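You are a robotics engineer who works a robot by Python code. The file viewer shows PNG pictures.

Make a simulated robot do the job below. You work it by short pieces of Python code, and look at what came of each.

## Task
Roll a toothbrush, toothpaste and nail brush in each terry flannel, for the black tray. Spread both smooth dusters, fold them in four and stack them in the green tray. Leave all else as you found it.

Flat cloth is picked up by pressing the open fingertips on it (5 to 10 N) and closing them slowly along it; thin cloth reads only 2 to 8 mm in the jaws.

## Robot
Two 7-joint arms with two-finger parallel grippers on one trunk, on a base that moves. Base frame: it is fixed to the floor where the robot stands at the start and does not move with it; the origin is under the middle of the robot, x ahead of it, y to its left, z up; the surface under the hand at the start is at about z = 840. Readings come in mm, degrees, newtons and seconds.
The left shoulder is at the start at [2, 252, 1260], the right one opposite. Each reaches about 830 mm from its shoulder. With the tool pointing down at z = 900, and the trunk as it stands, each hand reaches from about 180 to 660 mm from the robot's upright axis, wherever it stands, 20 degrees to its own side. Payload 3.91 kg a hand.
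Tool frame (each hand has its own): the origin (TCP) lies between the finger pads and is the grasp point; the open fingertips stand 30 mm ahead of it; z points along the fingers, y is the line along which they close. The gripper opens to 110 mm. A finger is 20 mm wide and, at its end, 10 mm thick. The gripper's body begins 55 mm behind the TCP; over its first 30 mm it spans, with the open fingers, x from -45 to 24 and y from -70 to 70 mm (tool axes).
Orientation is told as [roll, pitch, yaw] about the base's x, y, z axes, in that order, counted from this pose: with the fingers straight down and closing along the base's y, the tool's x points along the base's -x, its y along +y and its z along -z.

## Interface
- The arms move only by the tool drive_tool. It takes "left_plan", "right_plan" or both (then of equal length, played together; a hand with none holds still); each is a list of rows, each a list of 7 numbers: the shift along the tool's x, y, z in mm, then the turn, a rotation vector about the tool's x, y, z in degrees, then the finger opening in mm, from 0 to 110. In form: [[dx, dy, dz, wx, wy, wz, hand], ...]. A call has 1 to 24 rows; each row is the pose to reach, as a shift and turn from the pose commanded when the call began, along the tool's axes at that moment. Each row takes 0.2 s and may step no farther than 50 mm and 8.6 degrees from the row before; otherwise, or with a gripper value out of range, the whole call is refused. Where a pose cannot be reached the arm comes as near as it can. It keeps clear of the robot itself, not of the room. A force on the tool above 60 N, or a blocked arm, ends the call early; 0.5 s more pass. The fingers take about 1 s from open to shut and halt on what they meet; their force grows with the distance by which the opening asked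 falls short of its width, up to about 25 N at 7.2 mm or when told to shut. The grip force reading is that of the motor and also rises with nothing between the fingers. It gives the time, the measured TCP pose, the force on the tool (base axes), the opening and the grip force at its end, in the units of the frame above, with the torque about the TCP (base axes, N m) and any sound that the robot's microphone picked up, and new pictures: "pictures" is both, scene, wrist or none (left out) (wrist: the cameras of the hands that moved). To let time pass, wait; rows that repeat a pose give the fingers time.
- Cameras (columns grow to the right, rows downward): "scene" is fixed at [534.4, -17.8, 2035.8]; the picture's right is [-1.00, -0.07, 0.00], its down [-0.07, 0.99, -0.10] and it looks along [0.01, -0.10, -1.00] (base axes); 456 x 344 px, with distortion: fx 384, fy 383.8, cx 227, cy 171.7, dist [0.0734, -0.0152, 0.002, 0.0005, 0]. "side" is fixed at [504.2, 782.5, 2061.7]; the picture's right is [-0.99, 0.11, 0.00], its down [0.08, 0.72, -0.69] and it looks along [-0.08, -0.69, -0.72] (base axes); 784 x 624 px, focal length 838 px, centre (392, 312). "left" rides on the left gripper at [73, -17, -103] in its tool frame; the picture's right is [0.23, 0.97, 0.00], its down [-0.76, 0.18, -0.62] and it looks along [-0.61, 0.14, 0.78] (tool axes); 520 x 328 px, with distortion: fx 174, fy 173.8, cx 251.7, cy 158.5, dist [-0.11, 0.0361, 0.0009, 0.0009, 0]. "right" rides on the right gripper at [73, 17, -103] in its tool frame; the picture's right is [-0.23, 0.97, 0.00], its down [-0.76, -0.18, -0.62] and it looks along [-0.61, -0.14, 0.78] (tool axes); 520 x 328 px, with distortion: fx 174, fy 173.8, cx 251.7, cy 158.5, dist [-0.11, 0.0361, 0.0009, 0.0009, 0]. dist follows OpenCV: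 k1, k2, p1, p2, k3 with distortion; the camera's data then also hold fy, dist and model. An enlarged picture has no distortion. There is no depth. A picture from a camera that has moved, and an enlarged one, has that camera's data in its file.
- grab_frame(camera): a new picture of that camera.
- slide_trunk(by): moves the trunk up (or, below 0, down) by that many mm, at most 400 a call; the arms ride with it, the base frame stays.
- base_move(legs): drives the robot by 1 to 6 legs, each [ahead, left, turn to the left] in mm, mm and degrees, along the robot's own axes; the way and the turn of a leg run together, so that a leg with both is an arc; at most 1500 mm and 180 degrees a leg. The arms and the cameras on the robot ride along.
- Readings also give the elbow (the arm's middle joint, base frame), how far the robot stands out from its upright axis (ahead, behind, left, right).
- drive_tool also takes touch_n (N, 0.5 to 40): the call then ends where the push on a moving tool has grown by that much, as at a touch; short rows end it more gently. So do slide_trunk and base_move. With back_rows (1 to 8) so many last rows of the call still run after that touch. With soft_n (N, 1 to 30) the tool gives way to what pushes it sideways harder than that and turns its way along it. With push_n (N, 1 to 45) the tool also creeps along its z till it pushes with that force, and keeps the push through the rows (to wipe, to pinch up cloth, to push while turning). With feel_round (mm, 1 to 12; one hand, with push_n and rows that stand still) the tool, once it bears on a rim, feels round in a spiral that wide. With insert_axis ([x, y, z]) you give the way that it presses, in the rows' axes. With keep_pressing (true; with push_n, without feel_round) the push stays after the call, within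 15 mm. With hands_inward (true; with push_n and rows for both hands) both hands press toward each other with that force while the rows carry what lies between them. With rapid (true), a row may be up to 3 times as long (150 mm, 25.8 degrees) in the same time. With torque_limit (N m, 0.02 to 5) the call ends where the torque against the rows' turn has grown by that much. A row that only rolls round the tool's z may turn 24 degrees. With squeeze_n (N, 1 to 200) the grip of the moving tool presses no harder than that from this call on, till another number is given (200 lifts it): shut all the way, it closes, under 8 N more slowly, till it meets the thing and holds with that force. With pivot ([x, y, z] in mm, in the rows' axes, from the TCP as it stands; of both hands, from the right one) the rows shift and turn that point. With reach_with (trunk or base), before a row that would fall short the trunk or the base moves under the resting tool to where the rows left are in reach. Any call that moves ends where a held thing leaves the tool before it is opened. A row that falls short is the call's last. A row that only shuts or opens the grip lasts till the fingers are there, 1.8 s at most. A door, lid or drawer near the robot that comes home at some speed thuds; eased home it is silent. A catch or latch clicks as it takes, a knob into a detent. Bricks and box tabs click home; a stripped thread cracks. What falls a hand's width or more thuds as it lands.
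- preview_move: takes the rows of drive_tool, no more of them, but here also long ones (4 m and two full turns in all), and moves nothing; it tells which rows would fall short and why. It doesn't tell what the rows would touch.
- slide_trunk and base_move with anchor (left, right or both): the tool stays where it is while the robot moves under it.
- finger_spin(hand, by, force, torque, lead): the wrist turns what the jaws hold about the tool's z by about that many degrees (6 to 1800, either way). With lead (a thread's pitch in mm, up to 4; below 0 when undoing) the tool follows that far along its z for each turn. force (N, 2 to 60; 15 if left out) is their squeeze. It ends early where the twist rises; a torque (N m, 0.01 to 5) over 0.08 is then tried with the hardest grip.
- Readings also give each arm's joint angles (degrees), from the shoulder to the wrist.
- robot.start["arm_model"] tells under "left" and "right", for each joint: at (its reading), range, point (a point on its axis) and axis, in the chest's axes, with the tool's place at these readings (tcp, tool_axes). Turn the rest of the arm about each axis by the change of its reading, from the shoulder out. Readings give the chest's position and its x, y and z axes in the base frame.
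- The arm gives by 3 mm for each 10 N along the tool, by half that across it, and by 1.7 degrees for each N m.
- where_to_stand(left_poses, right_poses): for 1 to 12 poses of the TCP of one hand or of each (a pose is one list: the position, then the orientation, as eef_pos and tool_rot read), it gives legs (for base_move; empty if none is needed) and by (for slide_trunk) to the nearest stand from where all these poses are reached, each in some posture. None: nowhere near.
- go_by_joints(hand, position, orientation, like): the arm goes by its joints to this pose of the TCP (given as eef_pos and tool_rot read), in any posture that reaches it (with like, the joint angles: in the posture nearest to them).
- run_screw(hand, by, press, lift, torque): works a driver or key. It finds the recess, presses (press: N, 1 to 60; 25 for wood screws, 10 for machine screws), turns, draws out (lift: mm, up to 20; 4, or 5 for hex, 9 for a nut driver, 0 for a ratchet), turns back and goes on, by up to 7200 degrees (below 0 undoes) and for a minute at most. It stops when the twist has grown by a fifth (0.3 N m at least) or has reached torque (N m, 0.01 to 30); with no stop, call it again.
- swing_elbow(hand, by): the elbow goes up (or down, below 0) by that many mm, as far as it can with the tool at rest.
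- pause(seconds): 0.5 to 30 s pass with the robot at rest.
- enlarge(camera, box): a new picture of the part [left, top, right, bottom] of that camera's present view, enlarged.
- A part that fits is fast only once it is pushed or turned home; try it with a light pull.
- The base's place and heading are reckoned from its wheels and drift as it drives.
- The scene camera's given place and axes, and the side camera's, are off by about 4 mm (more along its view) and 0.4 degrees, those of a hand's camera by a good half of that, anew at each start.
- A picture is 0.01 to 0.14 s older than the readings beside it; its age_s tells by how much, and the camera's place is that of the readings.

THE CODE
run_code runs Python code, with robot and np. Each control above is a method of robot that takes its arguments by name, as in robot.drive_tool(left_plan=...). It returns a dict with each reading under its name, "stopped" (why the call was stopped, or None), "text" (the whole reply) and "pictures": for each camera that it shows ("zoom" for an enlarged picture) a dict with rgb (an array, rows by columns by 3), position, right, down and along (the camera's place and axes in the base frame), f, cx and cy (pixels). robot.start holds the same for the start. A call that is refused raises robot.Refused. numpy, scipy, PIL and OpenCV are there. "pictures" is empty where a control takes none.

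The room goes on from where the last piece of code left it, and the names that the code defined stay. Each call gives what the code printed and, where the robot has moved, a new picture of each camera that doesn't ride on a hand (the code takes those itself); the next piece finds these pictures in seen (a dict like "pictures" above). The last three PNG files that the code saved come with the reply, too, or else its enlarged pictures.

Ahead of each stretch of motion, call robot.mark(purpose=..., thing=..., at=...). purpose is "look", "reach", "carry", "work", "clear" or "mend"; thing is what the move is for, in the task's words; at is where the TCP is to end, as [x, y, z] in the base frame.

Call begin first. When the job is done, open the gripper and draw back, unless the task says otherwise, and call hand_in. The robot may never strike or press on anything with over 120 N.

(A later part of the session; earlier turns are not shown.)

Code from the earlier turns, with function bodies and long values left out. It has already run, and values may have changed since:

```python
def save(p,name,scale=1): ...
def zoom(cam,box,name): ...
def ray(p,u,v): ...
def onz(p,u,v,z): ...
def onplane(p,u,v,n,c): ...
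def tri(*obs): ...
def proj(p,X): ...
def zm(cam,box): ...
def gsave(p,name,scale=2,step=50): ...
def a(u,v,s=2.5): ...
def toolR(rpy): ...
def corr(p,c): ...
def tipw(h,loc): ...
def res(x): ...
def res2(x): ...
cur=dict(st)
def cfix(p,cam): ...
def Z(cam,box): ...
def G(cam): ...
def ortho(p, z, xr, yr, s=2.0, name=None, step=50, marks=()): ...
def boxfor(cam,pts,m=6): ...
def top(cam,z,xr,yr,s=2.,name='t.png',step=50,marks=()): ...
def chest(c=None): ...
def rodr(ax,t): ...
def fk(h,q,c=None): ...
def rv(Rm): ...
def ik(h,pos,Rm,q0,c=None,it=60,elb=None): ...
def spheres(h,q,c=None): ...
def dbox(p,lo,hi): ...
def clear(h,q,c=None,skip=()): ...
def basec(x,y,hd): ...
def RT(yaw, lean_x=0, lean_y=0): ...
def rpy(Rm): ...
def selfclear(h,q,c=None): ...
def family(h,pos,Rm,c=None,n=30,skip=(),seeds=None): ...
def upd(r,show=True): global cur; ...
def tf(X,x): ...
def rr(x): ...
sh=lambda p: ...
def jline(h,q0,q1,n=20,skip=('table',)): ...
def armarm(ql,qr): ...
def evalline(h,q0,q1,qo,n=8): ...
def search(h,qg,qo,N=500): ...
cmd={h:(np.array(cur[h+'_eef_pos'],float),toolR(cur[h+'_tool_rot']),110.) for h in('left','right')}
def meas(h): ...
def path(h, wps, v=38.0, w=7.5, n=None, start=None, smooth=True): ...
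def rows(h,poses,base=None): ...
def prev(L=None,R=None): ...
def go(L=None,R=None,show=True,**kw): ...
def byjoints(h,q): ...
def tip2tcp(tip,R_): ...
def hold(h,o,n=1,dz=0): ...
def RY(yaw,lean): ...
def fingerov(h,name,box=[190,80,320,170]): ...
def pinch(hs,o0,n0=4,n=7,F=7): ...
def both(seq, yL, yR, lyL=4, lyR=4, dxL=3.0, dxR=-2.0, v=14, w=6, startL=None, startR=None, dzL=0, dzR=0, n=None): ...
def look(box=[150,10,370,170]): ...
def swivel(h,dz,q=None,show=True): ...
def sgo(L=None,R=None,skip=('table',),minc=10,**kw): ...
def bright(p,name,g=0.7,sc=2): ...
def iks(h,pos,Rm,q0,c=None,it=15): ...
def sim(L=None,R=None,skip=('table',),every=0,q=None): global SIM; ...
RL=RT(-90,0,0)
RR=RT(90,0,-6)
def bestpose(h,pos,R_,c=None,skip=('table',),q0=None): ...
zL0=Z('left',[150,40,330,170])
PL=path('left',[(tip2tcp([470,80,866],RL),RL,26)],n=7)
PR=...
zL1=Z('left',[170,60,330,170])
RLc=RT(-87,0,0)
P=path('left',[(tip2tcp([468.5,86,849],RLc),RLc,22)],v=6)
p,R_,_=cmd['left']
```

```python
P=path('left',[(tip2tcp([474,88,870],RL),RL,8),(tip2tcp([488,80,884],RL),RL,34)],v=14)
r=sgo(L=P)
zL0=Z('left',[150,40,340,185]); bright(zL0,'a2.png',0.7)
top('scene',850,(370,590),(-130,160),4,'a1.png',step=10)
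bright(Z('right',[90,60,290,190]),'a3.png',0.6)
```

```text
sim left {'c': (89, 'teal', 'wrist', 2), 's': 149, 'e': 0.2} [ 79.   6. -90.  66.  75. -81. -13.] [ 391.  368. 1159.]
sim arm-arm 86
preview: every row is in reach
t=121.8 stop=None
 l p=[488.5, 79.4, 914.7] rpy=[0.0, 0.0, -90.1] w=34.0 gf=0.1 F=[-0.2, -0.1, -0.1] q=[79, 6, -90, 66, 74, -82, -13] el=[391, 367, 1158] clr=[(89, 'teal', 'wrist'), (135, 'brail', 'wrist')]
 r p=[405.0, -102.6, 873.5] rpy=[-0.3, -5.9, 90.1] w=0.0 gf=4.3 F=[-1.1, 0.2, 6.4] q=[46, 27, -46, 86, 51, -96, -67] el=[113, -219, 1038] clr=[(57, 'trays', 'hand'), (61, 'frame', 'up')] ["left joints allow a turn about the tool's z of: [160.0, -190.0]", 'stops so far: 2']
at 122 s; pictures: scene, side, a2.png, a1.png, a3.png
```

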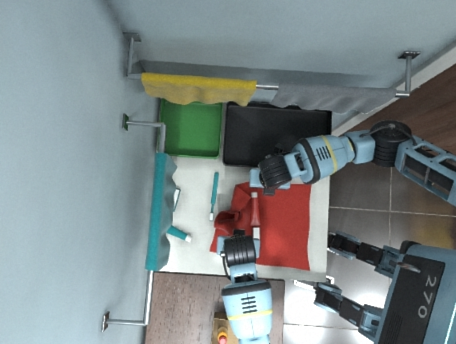

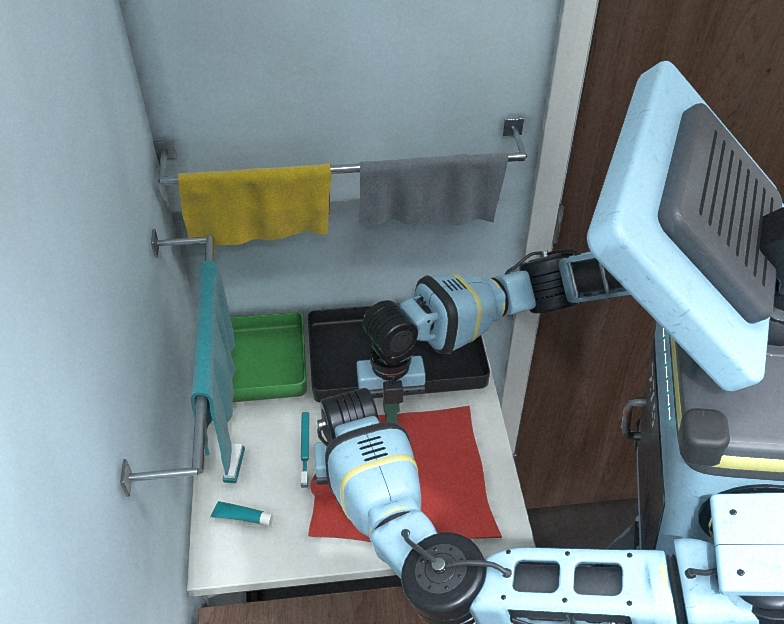

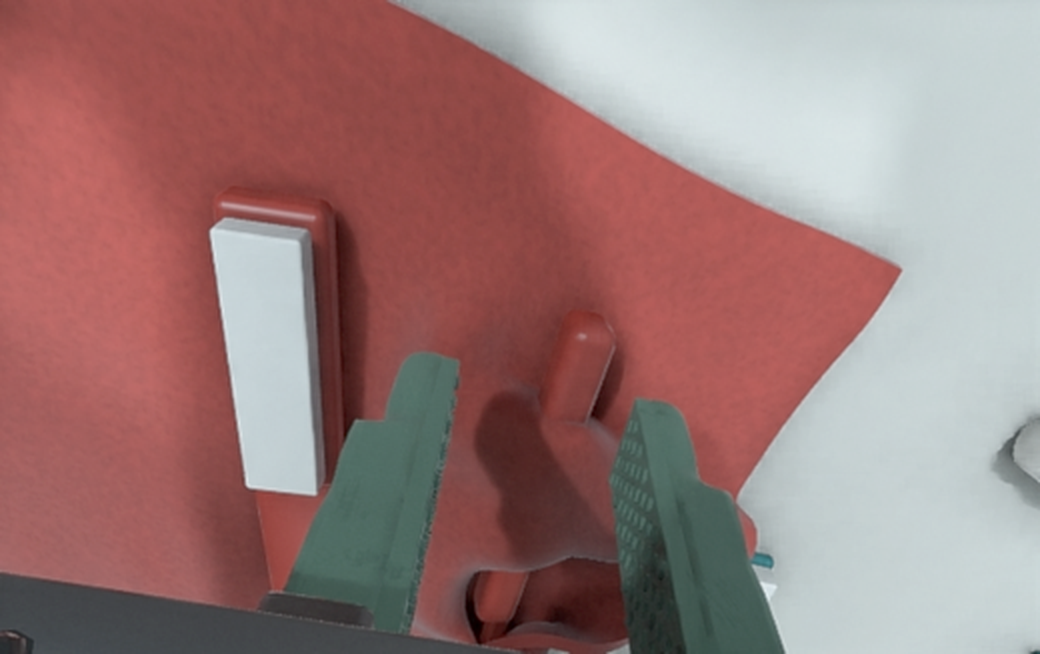

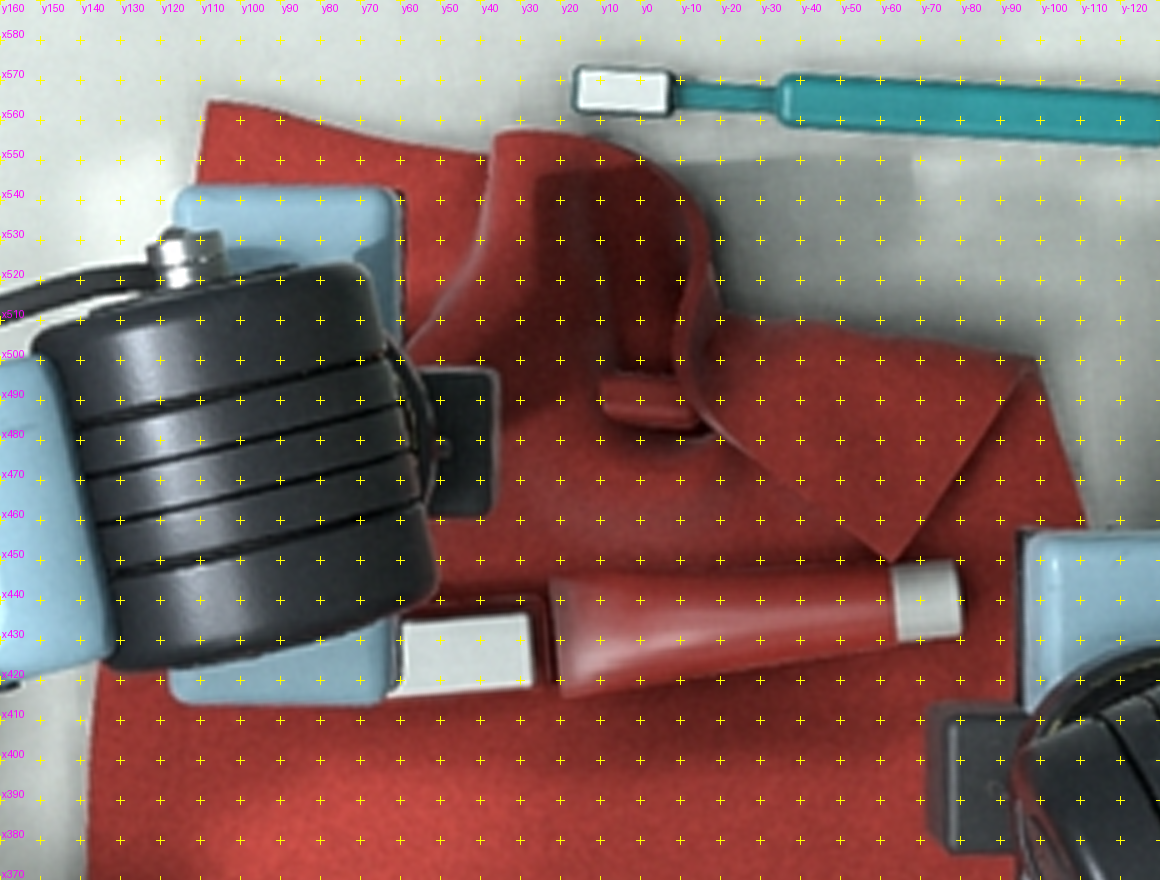

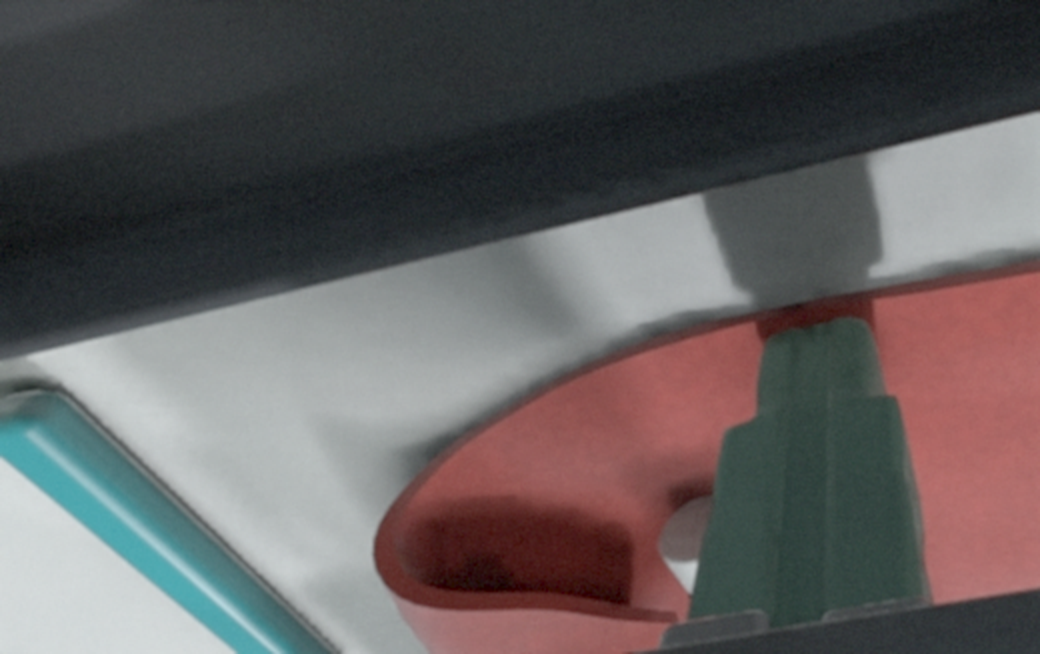

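```python
for z in(848,853,860): print(z,onz(zL0,*a(588,325,2),z).round(1),onz(zL0,*a(565,420,2),z).round(1),onz(zL0,*a(503,580,2),z).round(1))
e=onz(zL0,*a(578,370,2),852)
RLc=RT(-92,0,0)
P=path('left',[(tip2tcp([e[0],e[1]+2,868],RLc),RLc,28)],v=10)
r=go(L=P)
zL1=Z('left',[180,70,320,170]); bright(zL1,'a2.png',0.7)
```

```text
848 [497.5  87.3 848. ] [498.2  61.  848. ] [492.5   2.1 848. ]
853 [496.8  89.3 853. ] [497.4  63.7 853. ] [492.    6.5 853. ]
860 [495.8  92.  860. ] [496.4  67.5 860. ] [491.2  12.7 860. ]
t=122.9 stop=None
 l p=[498.3, 78.9, 898.8] rpy=[0.0, 0.0, -92.0] w=28.0 gf=0.1 F=[-0.1, -0.6, -0.1] q=[78, 4, -90, 61, 74, -80, -18] el=[386, 359, 1151] clr=[(79, 'teal', 'wrist'), (135, 'brail', 'wrist')]
 r p=[405.0, -102.5, 873.6] rpy=[-0.3, -5.8, 90.1] w=0.0 gf=4.4 F=[-1.2, -0.3, 5.7] q=[46, 27, -46, 86, 51, -96, -67] el=[113, -219, 1038] clr=[(57, 'trays', 'hand'), (61, 'frame', 'up')] ["left joints allow a turn about the tool's z of: [150.0, -210.0]", 'stops so far: 2']
at 123 s; pictures: scene, side, a2.png
```

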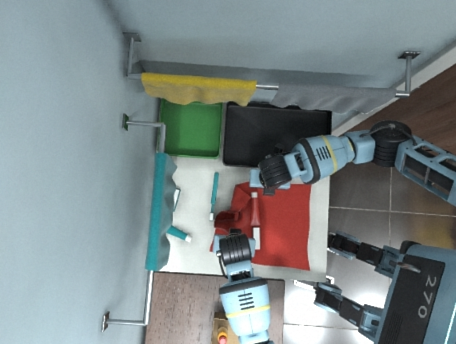

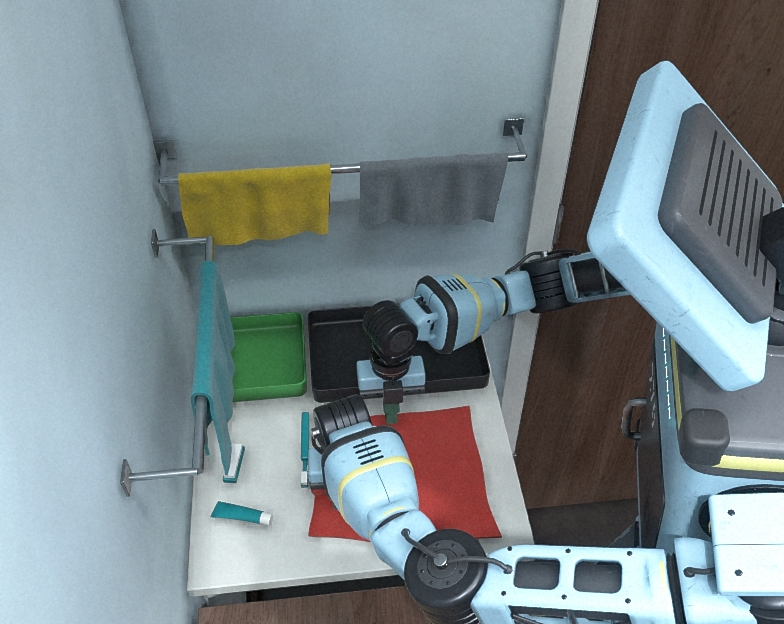

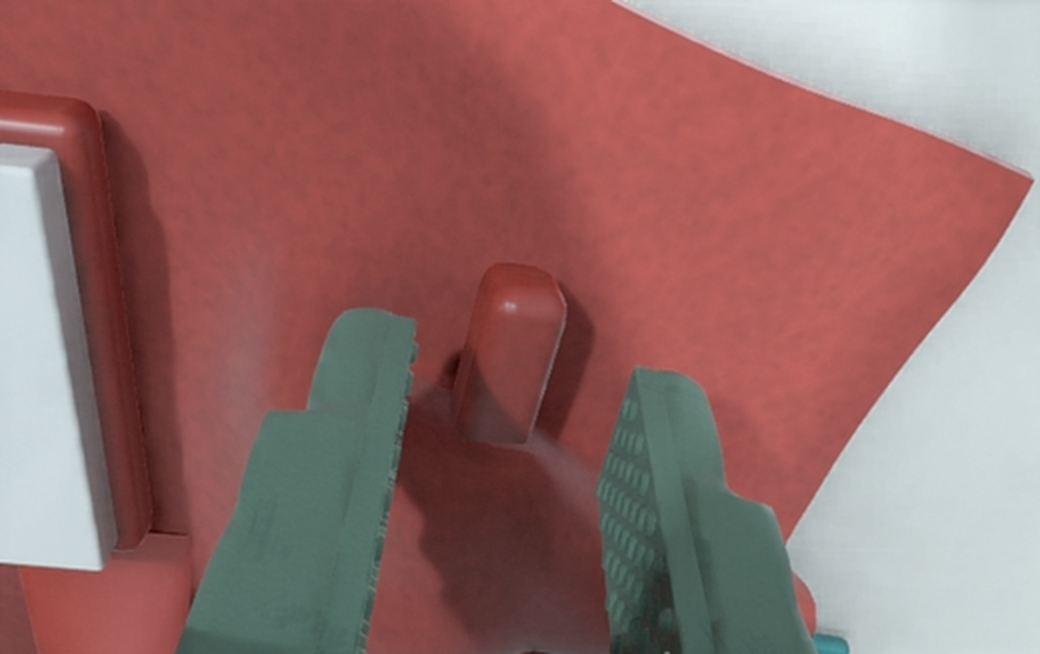

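```python
T,_=tri((zL0,*a(583,335,2)),(zL1,*a(510,305,2))); print(T,_,tri((zL0,*a(565,420,2)),(zL1,*a(492,442,2))))
r=go(L=path('left',[(tip2tcp([497,79,846],RLc),RLc,24)],v=8),show=False); print(r['left_contact_force'])
r=go(L=hold('left',0,1),squeeze_n=15)
bright(Z('left',[180,70,320,170]),'a2.png',0.7)
```

```text
[495.4  89.3 859.5] [0.0, 0.0] (array([496.6,  67. , 859.3]), [0.1, 0.1])
[-0.1, -0.5, 0.2]
t=125.7 stop=None
 l p=[497.9, 78.7, 876.3] rpy=[0.2, 0.0, -92.0] w=11.2 gf=11.6 F=[-0.2, -0.4, 0.0] q=[76, 3, -90, 58, 72, -78, -20] el=[380, 354, 1140] clr=[(79, 'teal', 'wrist'), (142, 'box', 'hand')]
 r p=[405.0, -102.5, 873.5] rpy=[-0.3, -5.9, 90.1] w=0.0 gf=4.6 F=[-1.2, 0.0, 6.5] q=[46, 27, -46, 86, 51, -96, -67] el=[113, -219, 1038] clr=[(57, 'trays', 'hand'), (61, 'frame', 'up')] ["left joints allow a turn about the tool's z of: [150.0, -200.0]", 'stops so far: 2']
at 126 s; pictures: scene, side, a2.png
```

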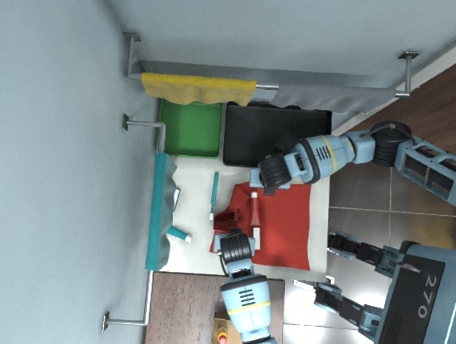

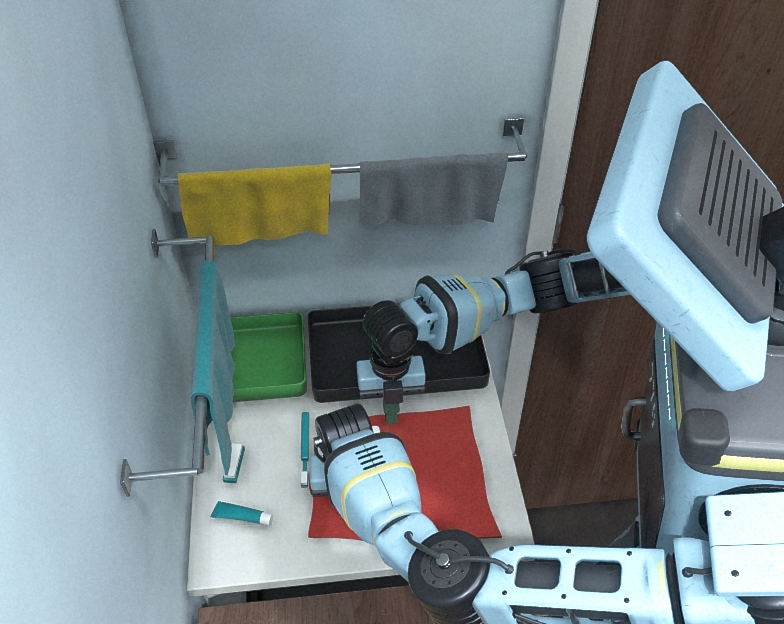

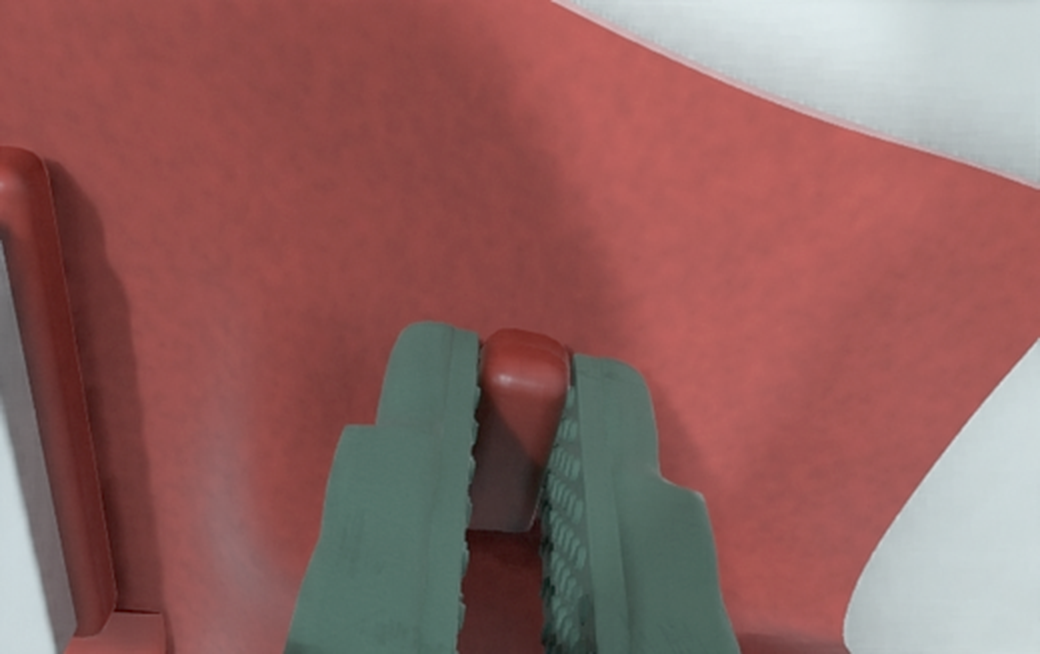

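```python
p,R_,_=cmd['left']
r=go(L=path('left',[(p+[1,60,8],R_,0)],v=5),touch_n=10,squeeze_n=25)
bright(Z('left',[170,60,330,185]),'a2.png',0.7)
top('scene',850,(370,590),(-130,180),4,'a1.png',step=10)
```

```text
t=128.8 stop=None
 l p=[498.0, 137.9, 884.4] rpy=[0.2, -0.1, -92.4] w=11.0 gf=24.5 F=[-2.2, -3.5, -0.9] q=[76, 15, -91, 73, 73, -78, -17] el=[396, 420, 1146] clr=[(80, 'teal', 'wrist'), (102, 'box', 'hand')]
 r p=[406.4, -101.2, 873.4] rpy=[-0.5, -6.1, 90.2] w=0.0 gf=4.3 F=[1.1, 2.8, 5.5] q=[46, 27, -46, 86, 51, -96, -67] el=[113, -219, 1038] clr=[(58, 'trays', 'hand'), (61, 'frame', 'up')] ["left joints allow a turn about the tool's z of: [150.0, -220.0]", 'stops so far: 2']
at 129 s; pictures: scene, side, a2.png, a1.png
```

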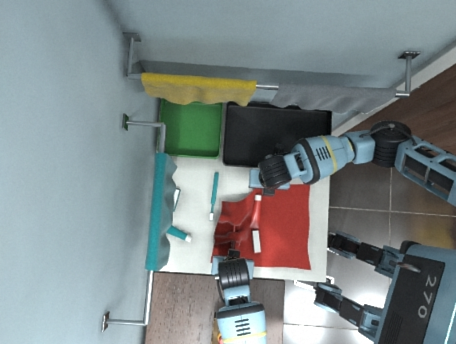

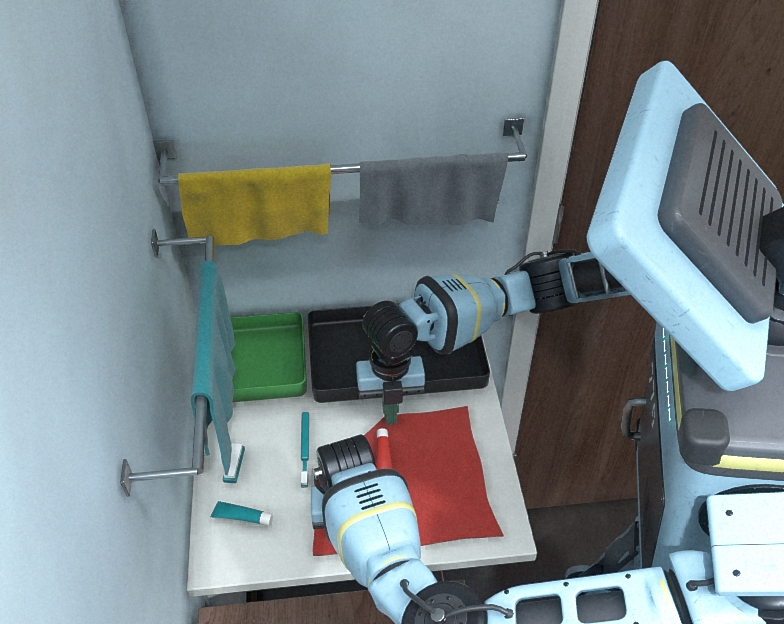

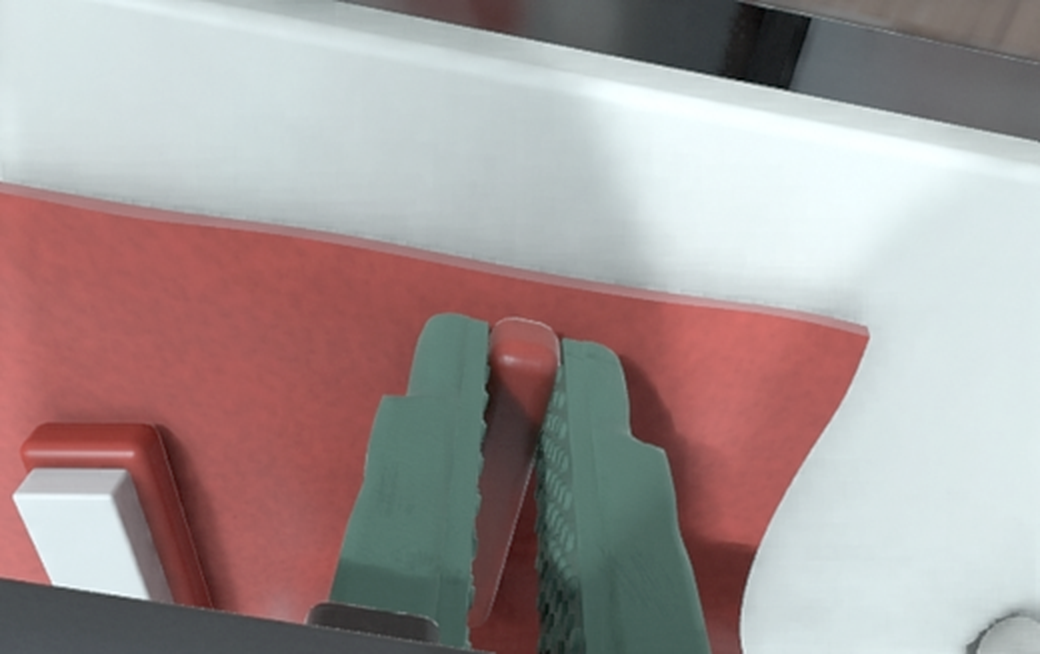

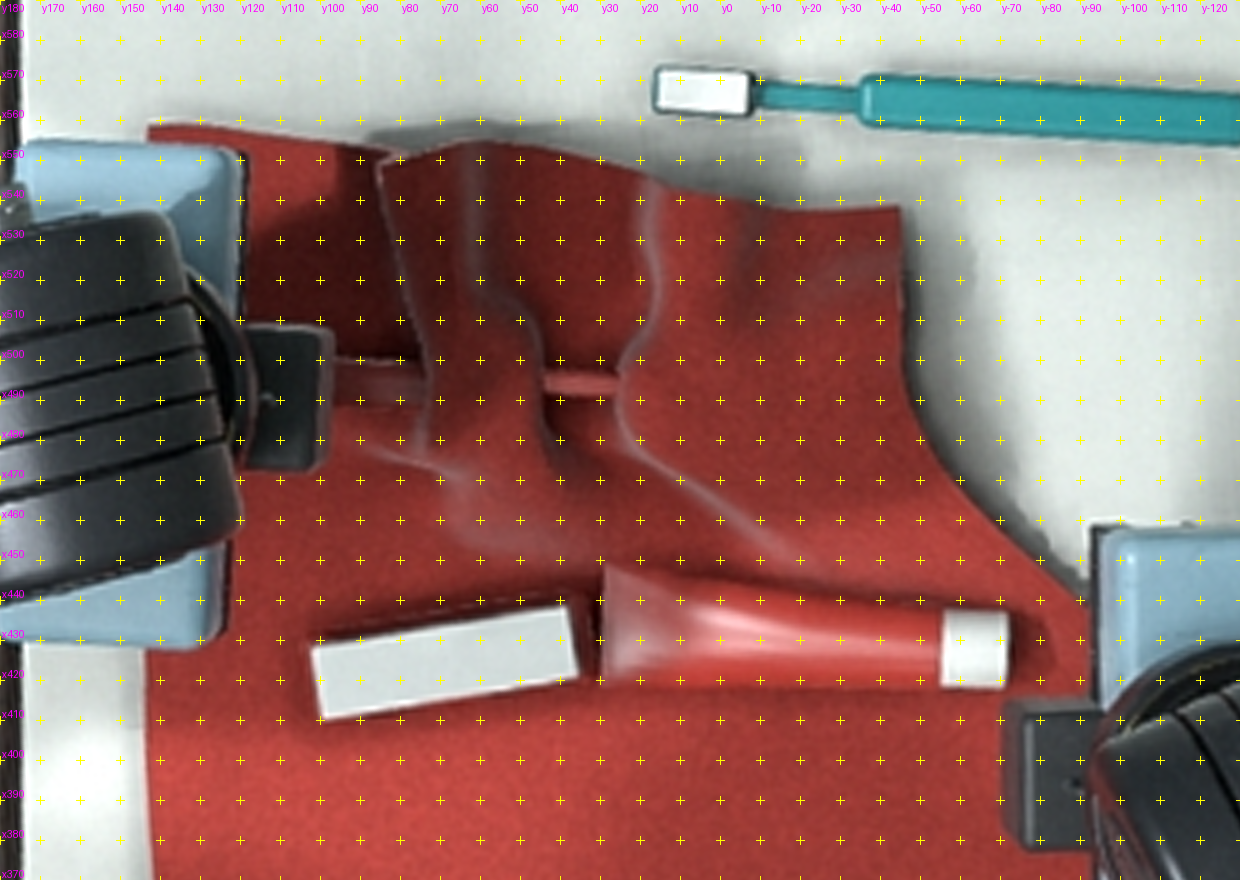

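```python
cmd['right']=meas('right')+(0.,)
r=go(R=hold('right',0,3),push_n=15,keep_pressing=True,show=False)
p,R_,_=cmd['left']
r=go(L=path('left',[(p+[5,35,6],R_,0)],v=4),touch_n=10)
top('scene',850,(370,590),(-130,180),4,'a1.png',step=10)
```

```text
t=132.7 stop=None
 l p=[502.0, 172.1, 891.2] rpy=[0.1, -0.5, -92.4] w=11.0 gf=25.0 F=[-2.2, -4.8, -0.5] q=[76, 21, -90, 79, 73, -78, -17] el=[398, 456, 1149] clr=[(82, 'teal', 'wrist'), (87, 'box', 'hand')]
 r p=[408.7, -97.0, 873.0] rpy=[-1.1, -6.5, 90.4] w=0.0 gf=4.4 F=[3.5, 6.9, 16.5] q=[46, 26, -46, 86, 51, -95, -67] el=[114, -217, 1037] clr=[(59, 'trays', 'hand'), (63, 'frame', 'up')] ["left joints allow a turn about the tool's z of: [150.0, -230.0]", 'stops so far: 2']
at 133 s; pictures: scene, side, a1.png
```

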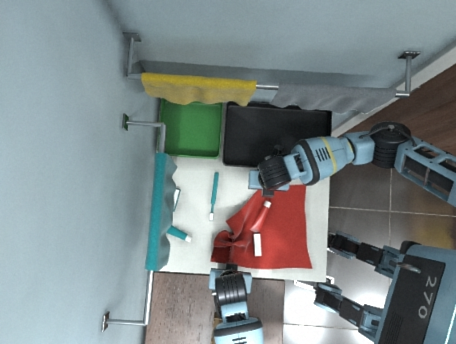

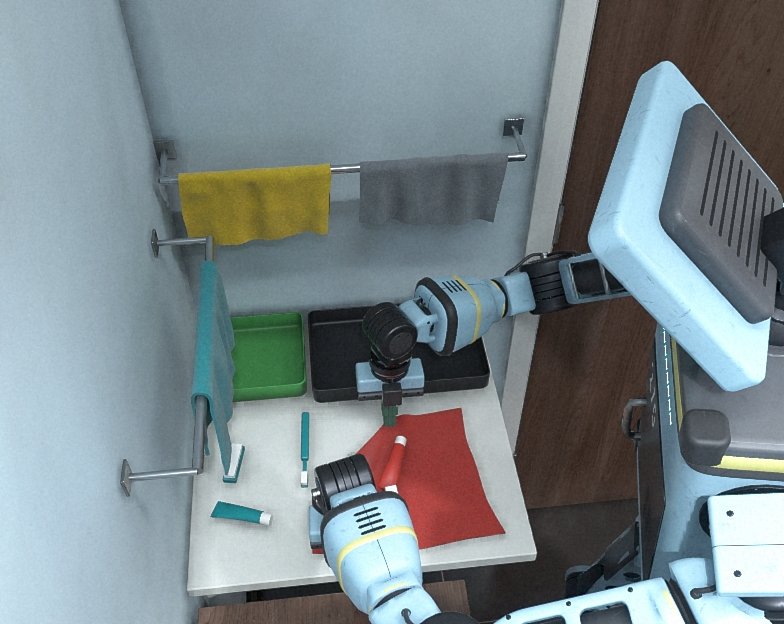

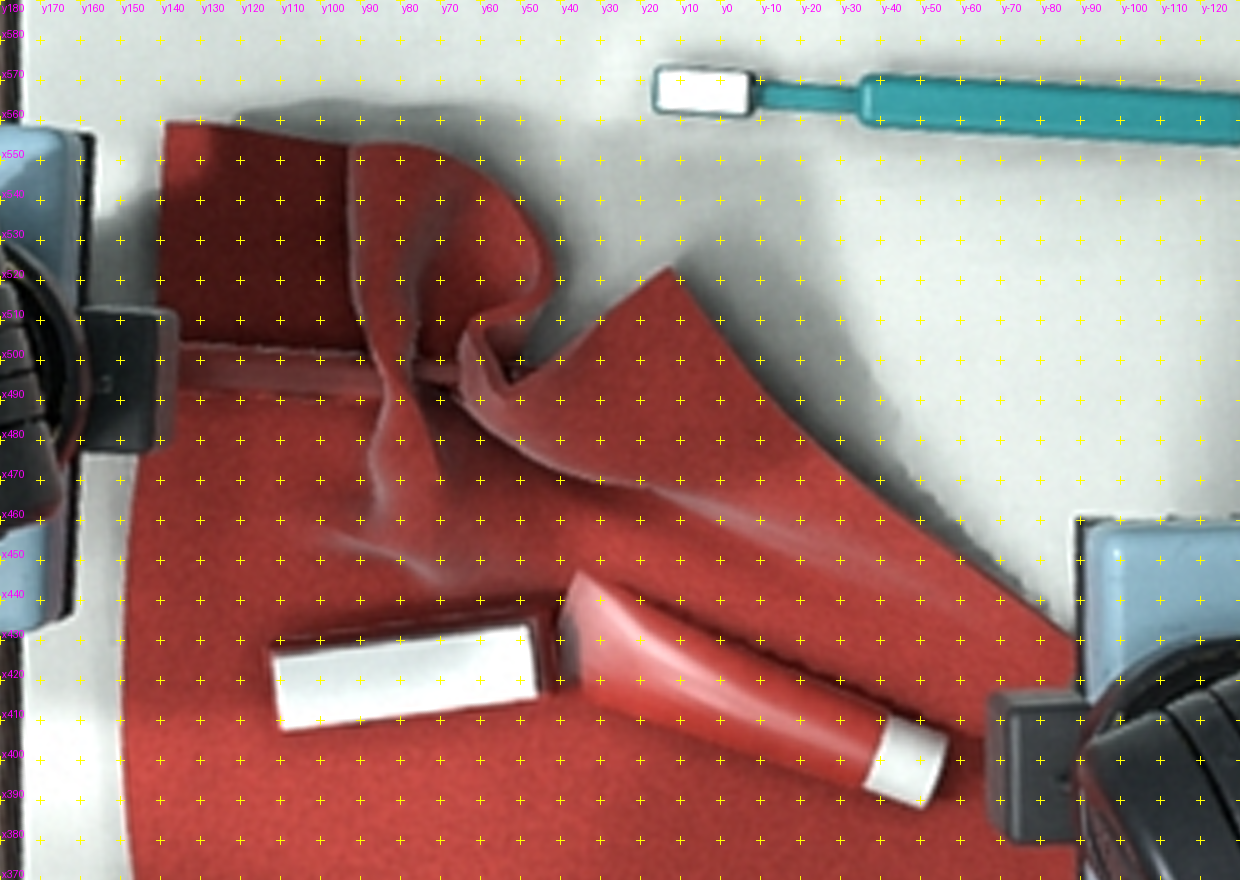

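```python
p,R_,_=cmd['left']
r=go(L=path('left',[(p+[8,25,8],R_,0)],v=3),touch_n=6)
top('scene',850,(370,590),(-130,200),3.6,'a1.png',step=10)
```

```text
t=138.6 stop=stopped in row 7 (left hand): the force on the tool changed by as much as was asked; the commanded pose now lies on the row's line, as far along as the tool got
 l p=[502.7, 179.4, 895.3] rpy=[-0.2, -1.5, -93.5] w=11.0 gf=24.7 F=[-3.3, -7.3, -0.8] q=[76, 23, -90, 80, 73, -78, -19] el=[399, 467, 1150] clr=[(84, 'teal', 'wrist'), (85, 'box', 'hand')]
 r p=[408.9, -97.1, 873.1] rpy=[-0.9, -6.6, 90.4] w=0.0 gf=4.1 F=[2.1, 8.1, 12.5] q=[46, 26, -46, 86, 51, -95, -67] el=[115, -217, 1038] clr=[(59, 'trays', 'hand'), (64, 'frame', 'up')] ["left joints allow a turn about the tool's z of: [150.0, -230.0]", 'stops so far: 2', "stopped in row 7 (left hand): the force on the tool changed by as much as was asked; the commanded pose now lies on the row's line, as far along as the tool got"]
at 139 s; pictures: scene, side, a1.png
```

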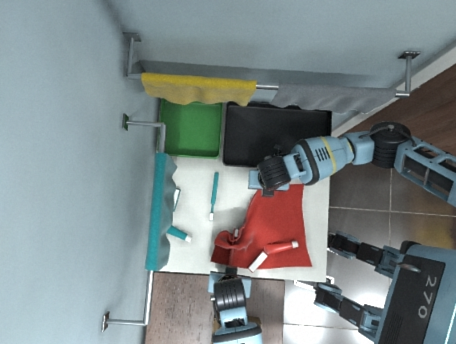

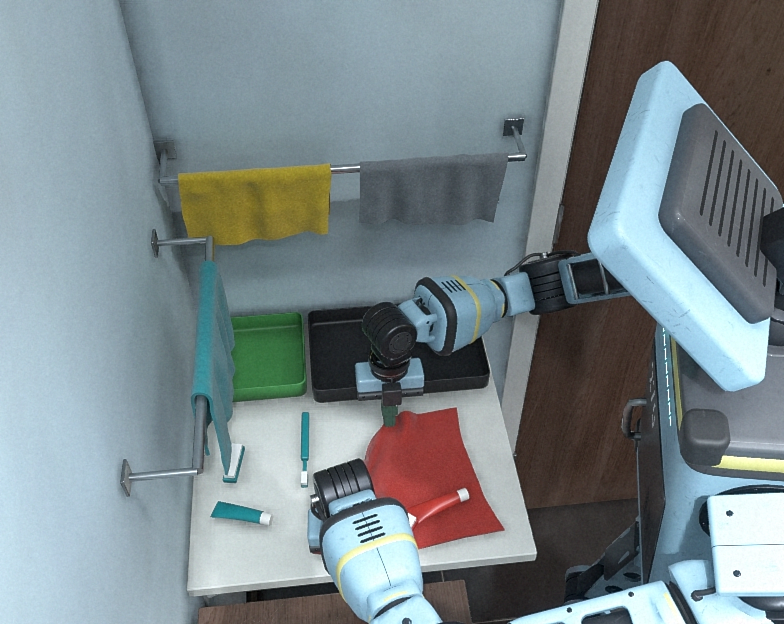

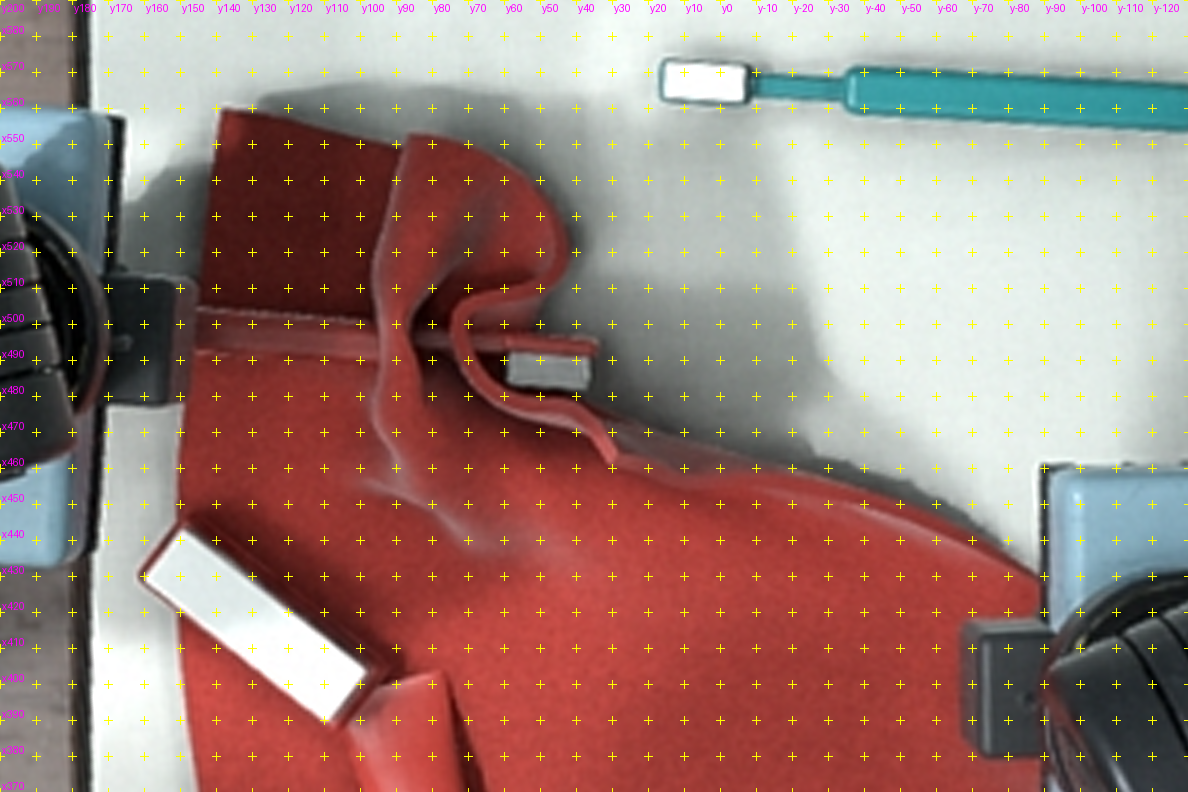

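```python
p,R_,_=cmd['left']
r=go(L=path('left',[(p+[-4,-55,-8],RLc,0)],v=14))
top('scene',850,(230,590),(-130,200),3,'a1.png',step=20)
```

```text
t=143.9 stop=None
 l p=[501.6, 128.4, 888.2] rpy=[0.3, 0.4, -91.5] w=11.0 gf=25.0 F=[-0.3, -0.3, 0.3] q=[76, 13, -90, 70, 72, -80, -17] el=[394, 408, 1144] clr=[(77, 'teal', 'wrist'), (112, 'box', 'hand')]
 r p=[408.6, -99.3, 873.0] rpy=[-0.8, -6.1, 90.2] w=0.0 gf=4.1 F=[1.4, 2.5, 14.6] q=[47, 26, -46, 86, 50, -95, -67] el=[114, -217, 1038] clr=[(58, 'trays', 'hand'), (64, 'frame', 'up')] ["left joints allow a turn about the tool's z of: [150.0, -220.0]", 'stops so far: 2']
at 144 s; pictures: scene, side, a1.png
```

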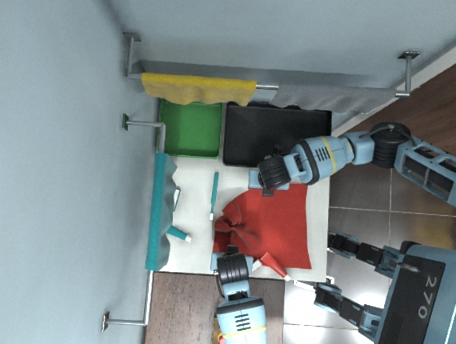

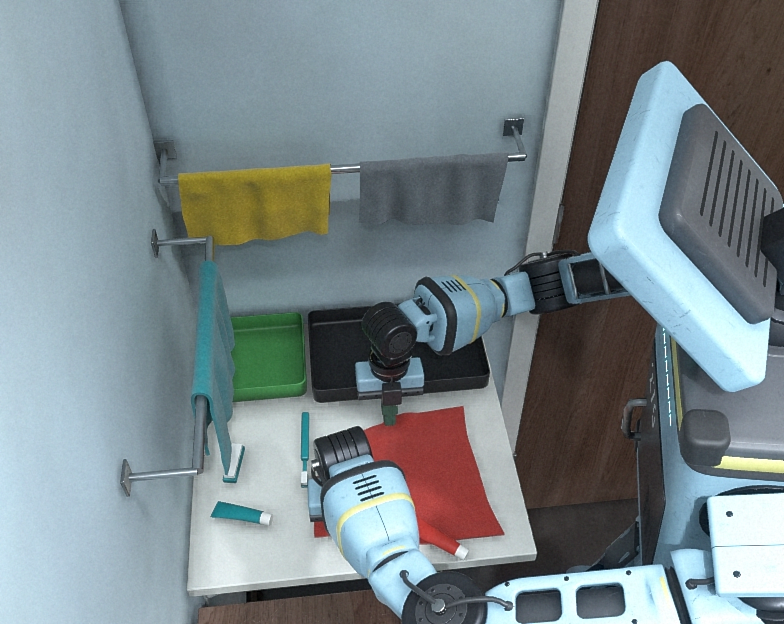

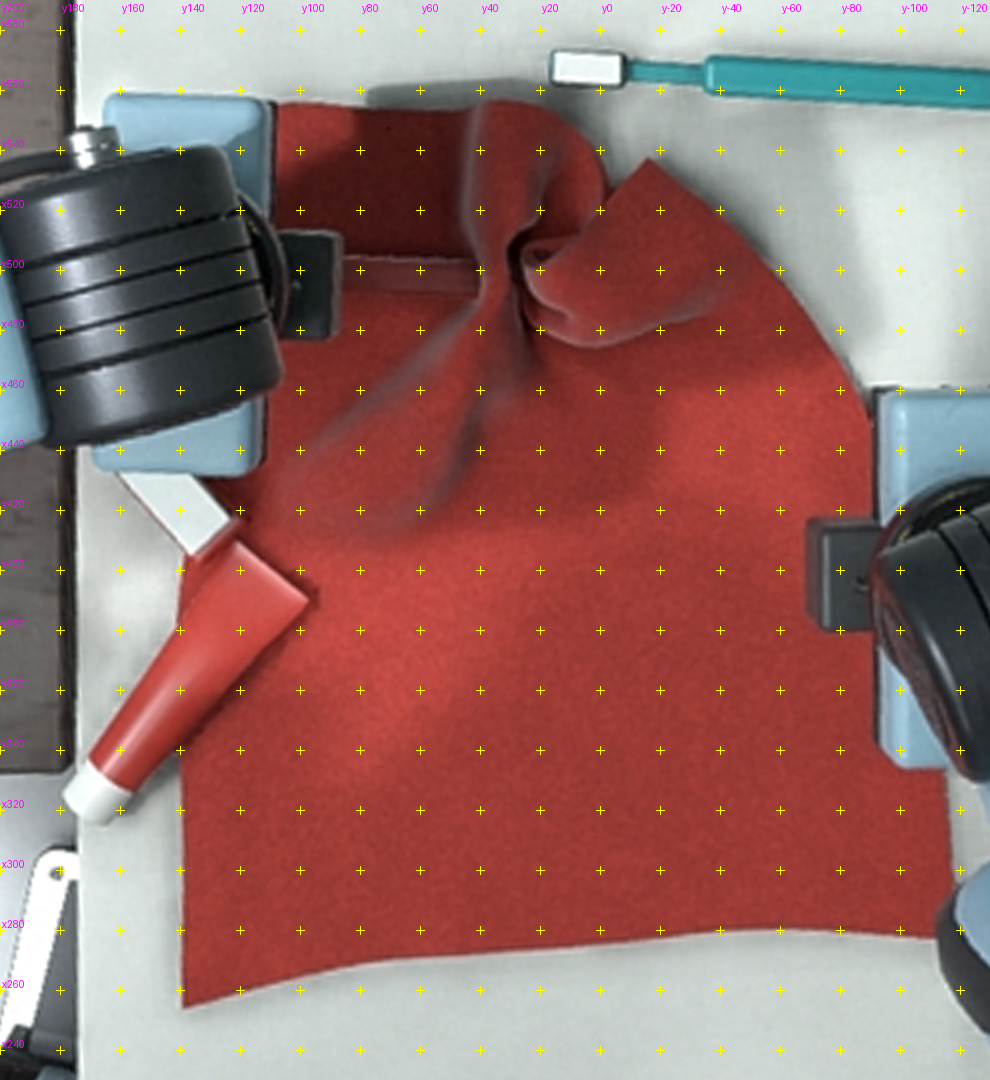

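```python
robot.mark(purpose='mend',thing='red toothpaste: away from the table edge',at=[352,152,875])
p,R_,_=cmd['left']
P=[(p+[0,0,-6],R_,0),(p+[0,0,-8],R_,22),(p+[0,0,-8],R_,26)]
Rq=RY(-38,-18)
P+=path('left',[(p+[-5,5,40],R_,34),(tip2tcp([354,150,895],Rq),Rq,42)],start=P[-1])
r=sgo(L=P)
top('left',849,(280,480),(70,210),5,'a2.png',step=10)
top('scene',850,(230,590),(-130,200),3,'a1.png',step=20)
```

```text
sim left {'c': (78, 'teal', 'wrist', 0), 's': 131, 'e': 0.1} [ 65.  26. -88. 120.  43. -88.  70.] [ 373.  492. 1100.]
sim arm-arm 125
preview: every row is in reach
t=147.7 stop=None
 l p=[349.3, 156.4, 923.5] rpy=[0.6, -18.1, -37.8] w=42.8 gf=0.0 F=[-0.1, -0.1, 0.1] q=[66, 26, -88, 120, 43, -88, 70] el=[374, 491, 1101] clr=[(120, 'box', 'hand'), (174, 'counter', 'hand')]
 r p=[408.5, -99.5, 873.0] rpy=[-0.8, -6.1, 90.2] w=0.0 gf=4.3 F=[1.9, 2.6, 15.0] q=[46, 26, -46, 86, 50, -95, -67] el=[114, -217, 1038] clr=[(58, 'trays', 'hand'), (63, 'frame', 'up')] ["left joints allow a turn about the tool's z of: [290.0, -150.0]", 'stops so far: 2']
at 148 s; pictures: scene, side, a2.png, a1.png
```

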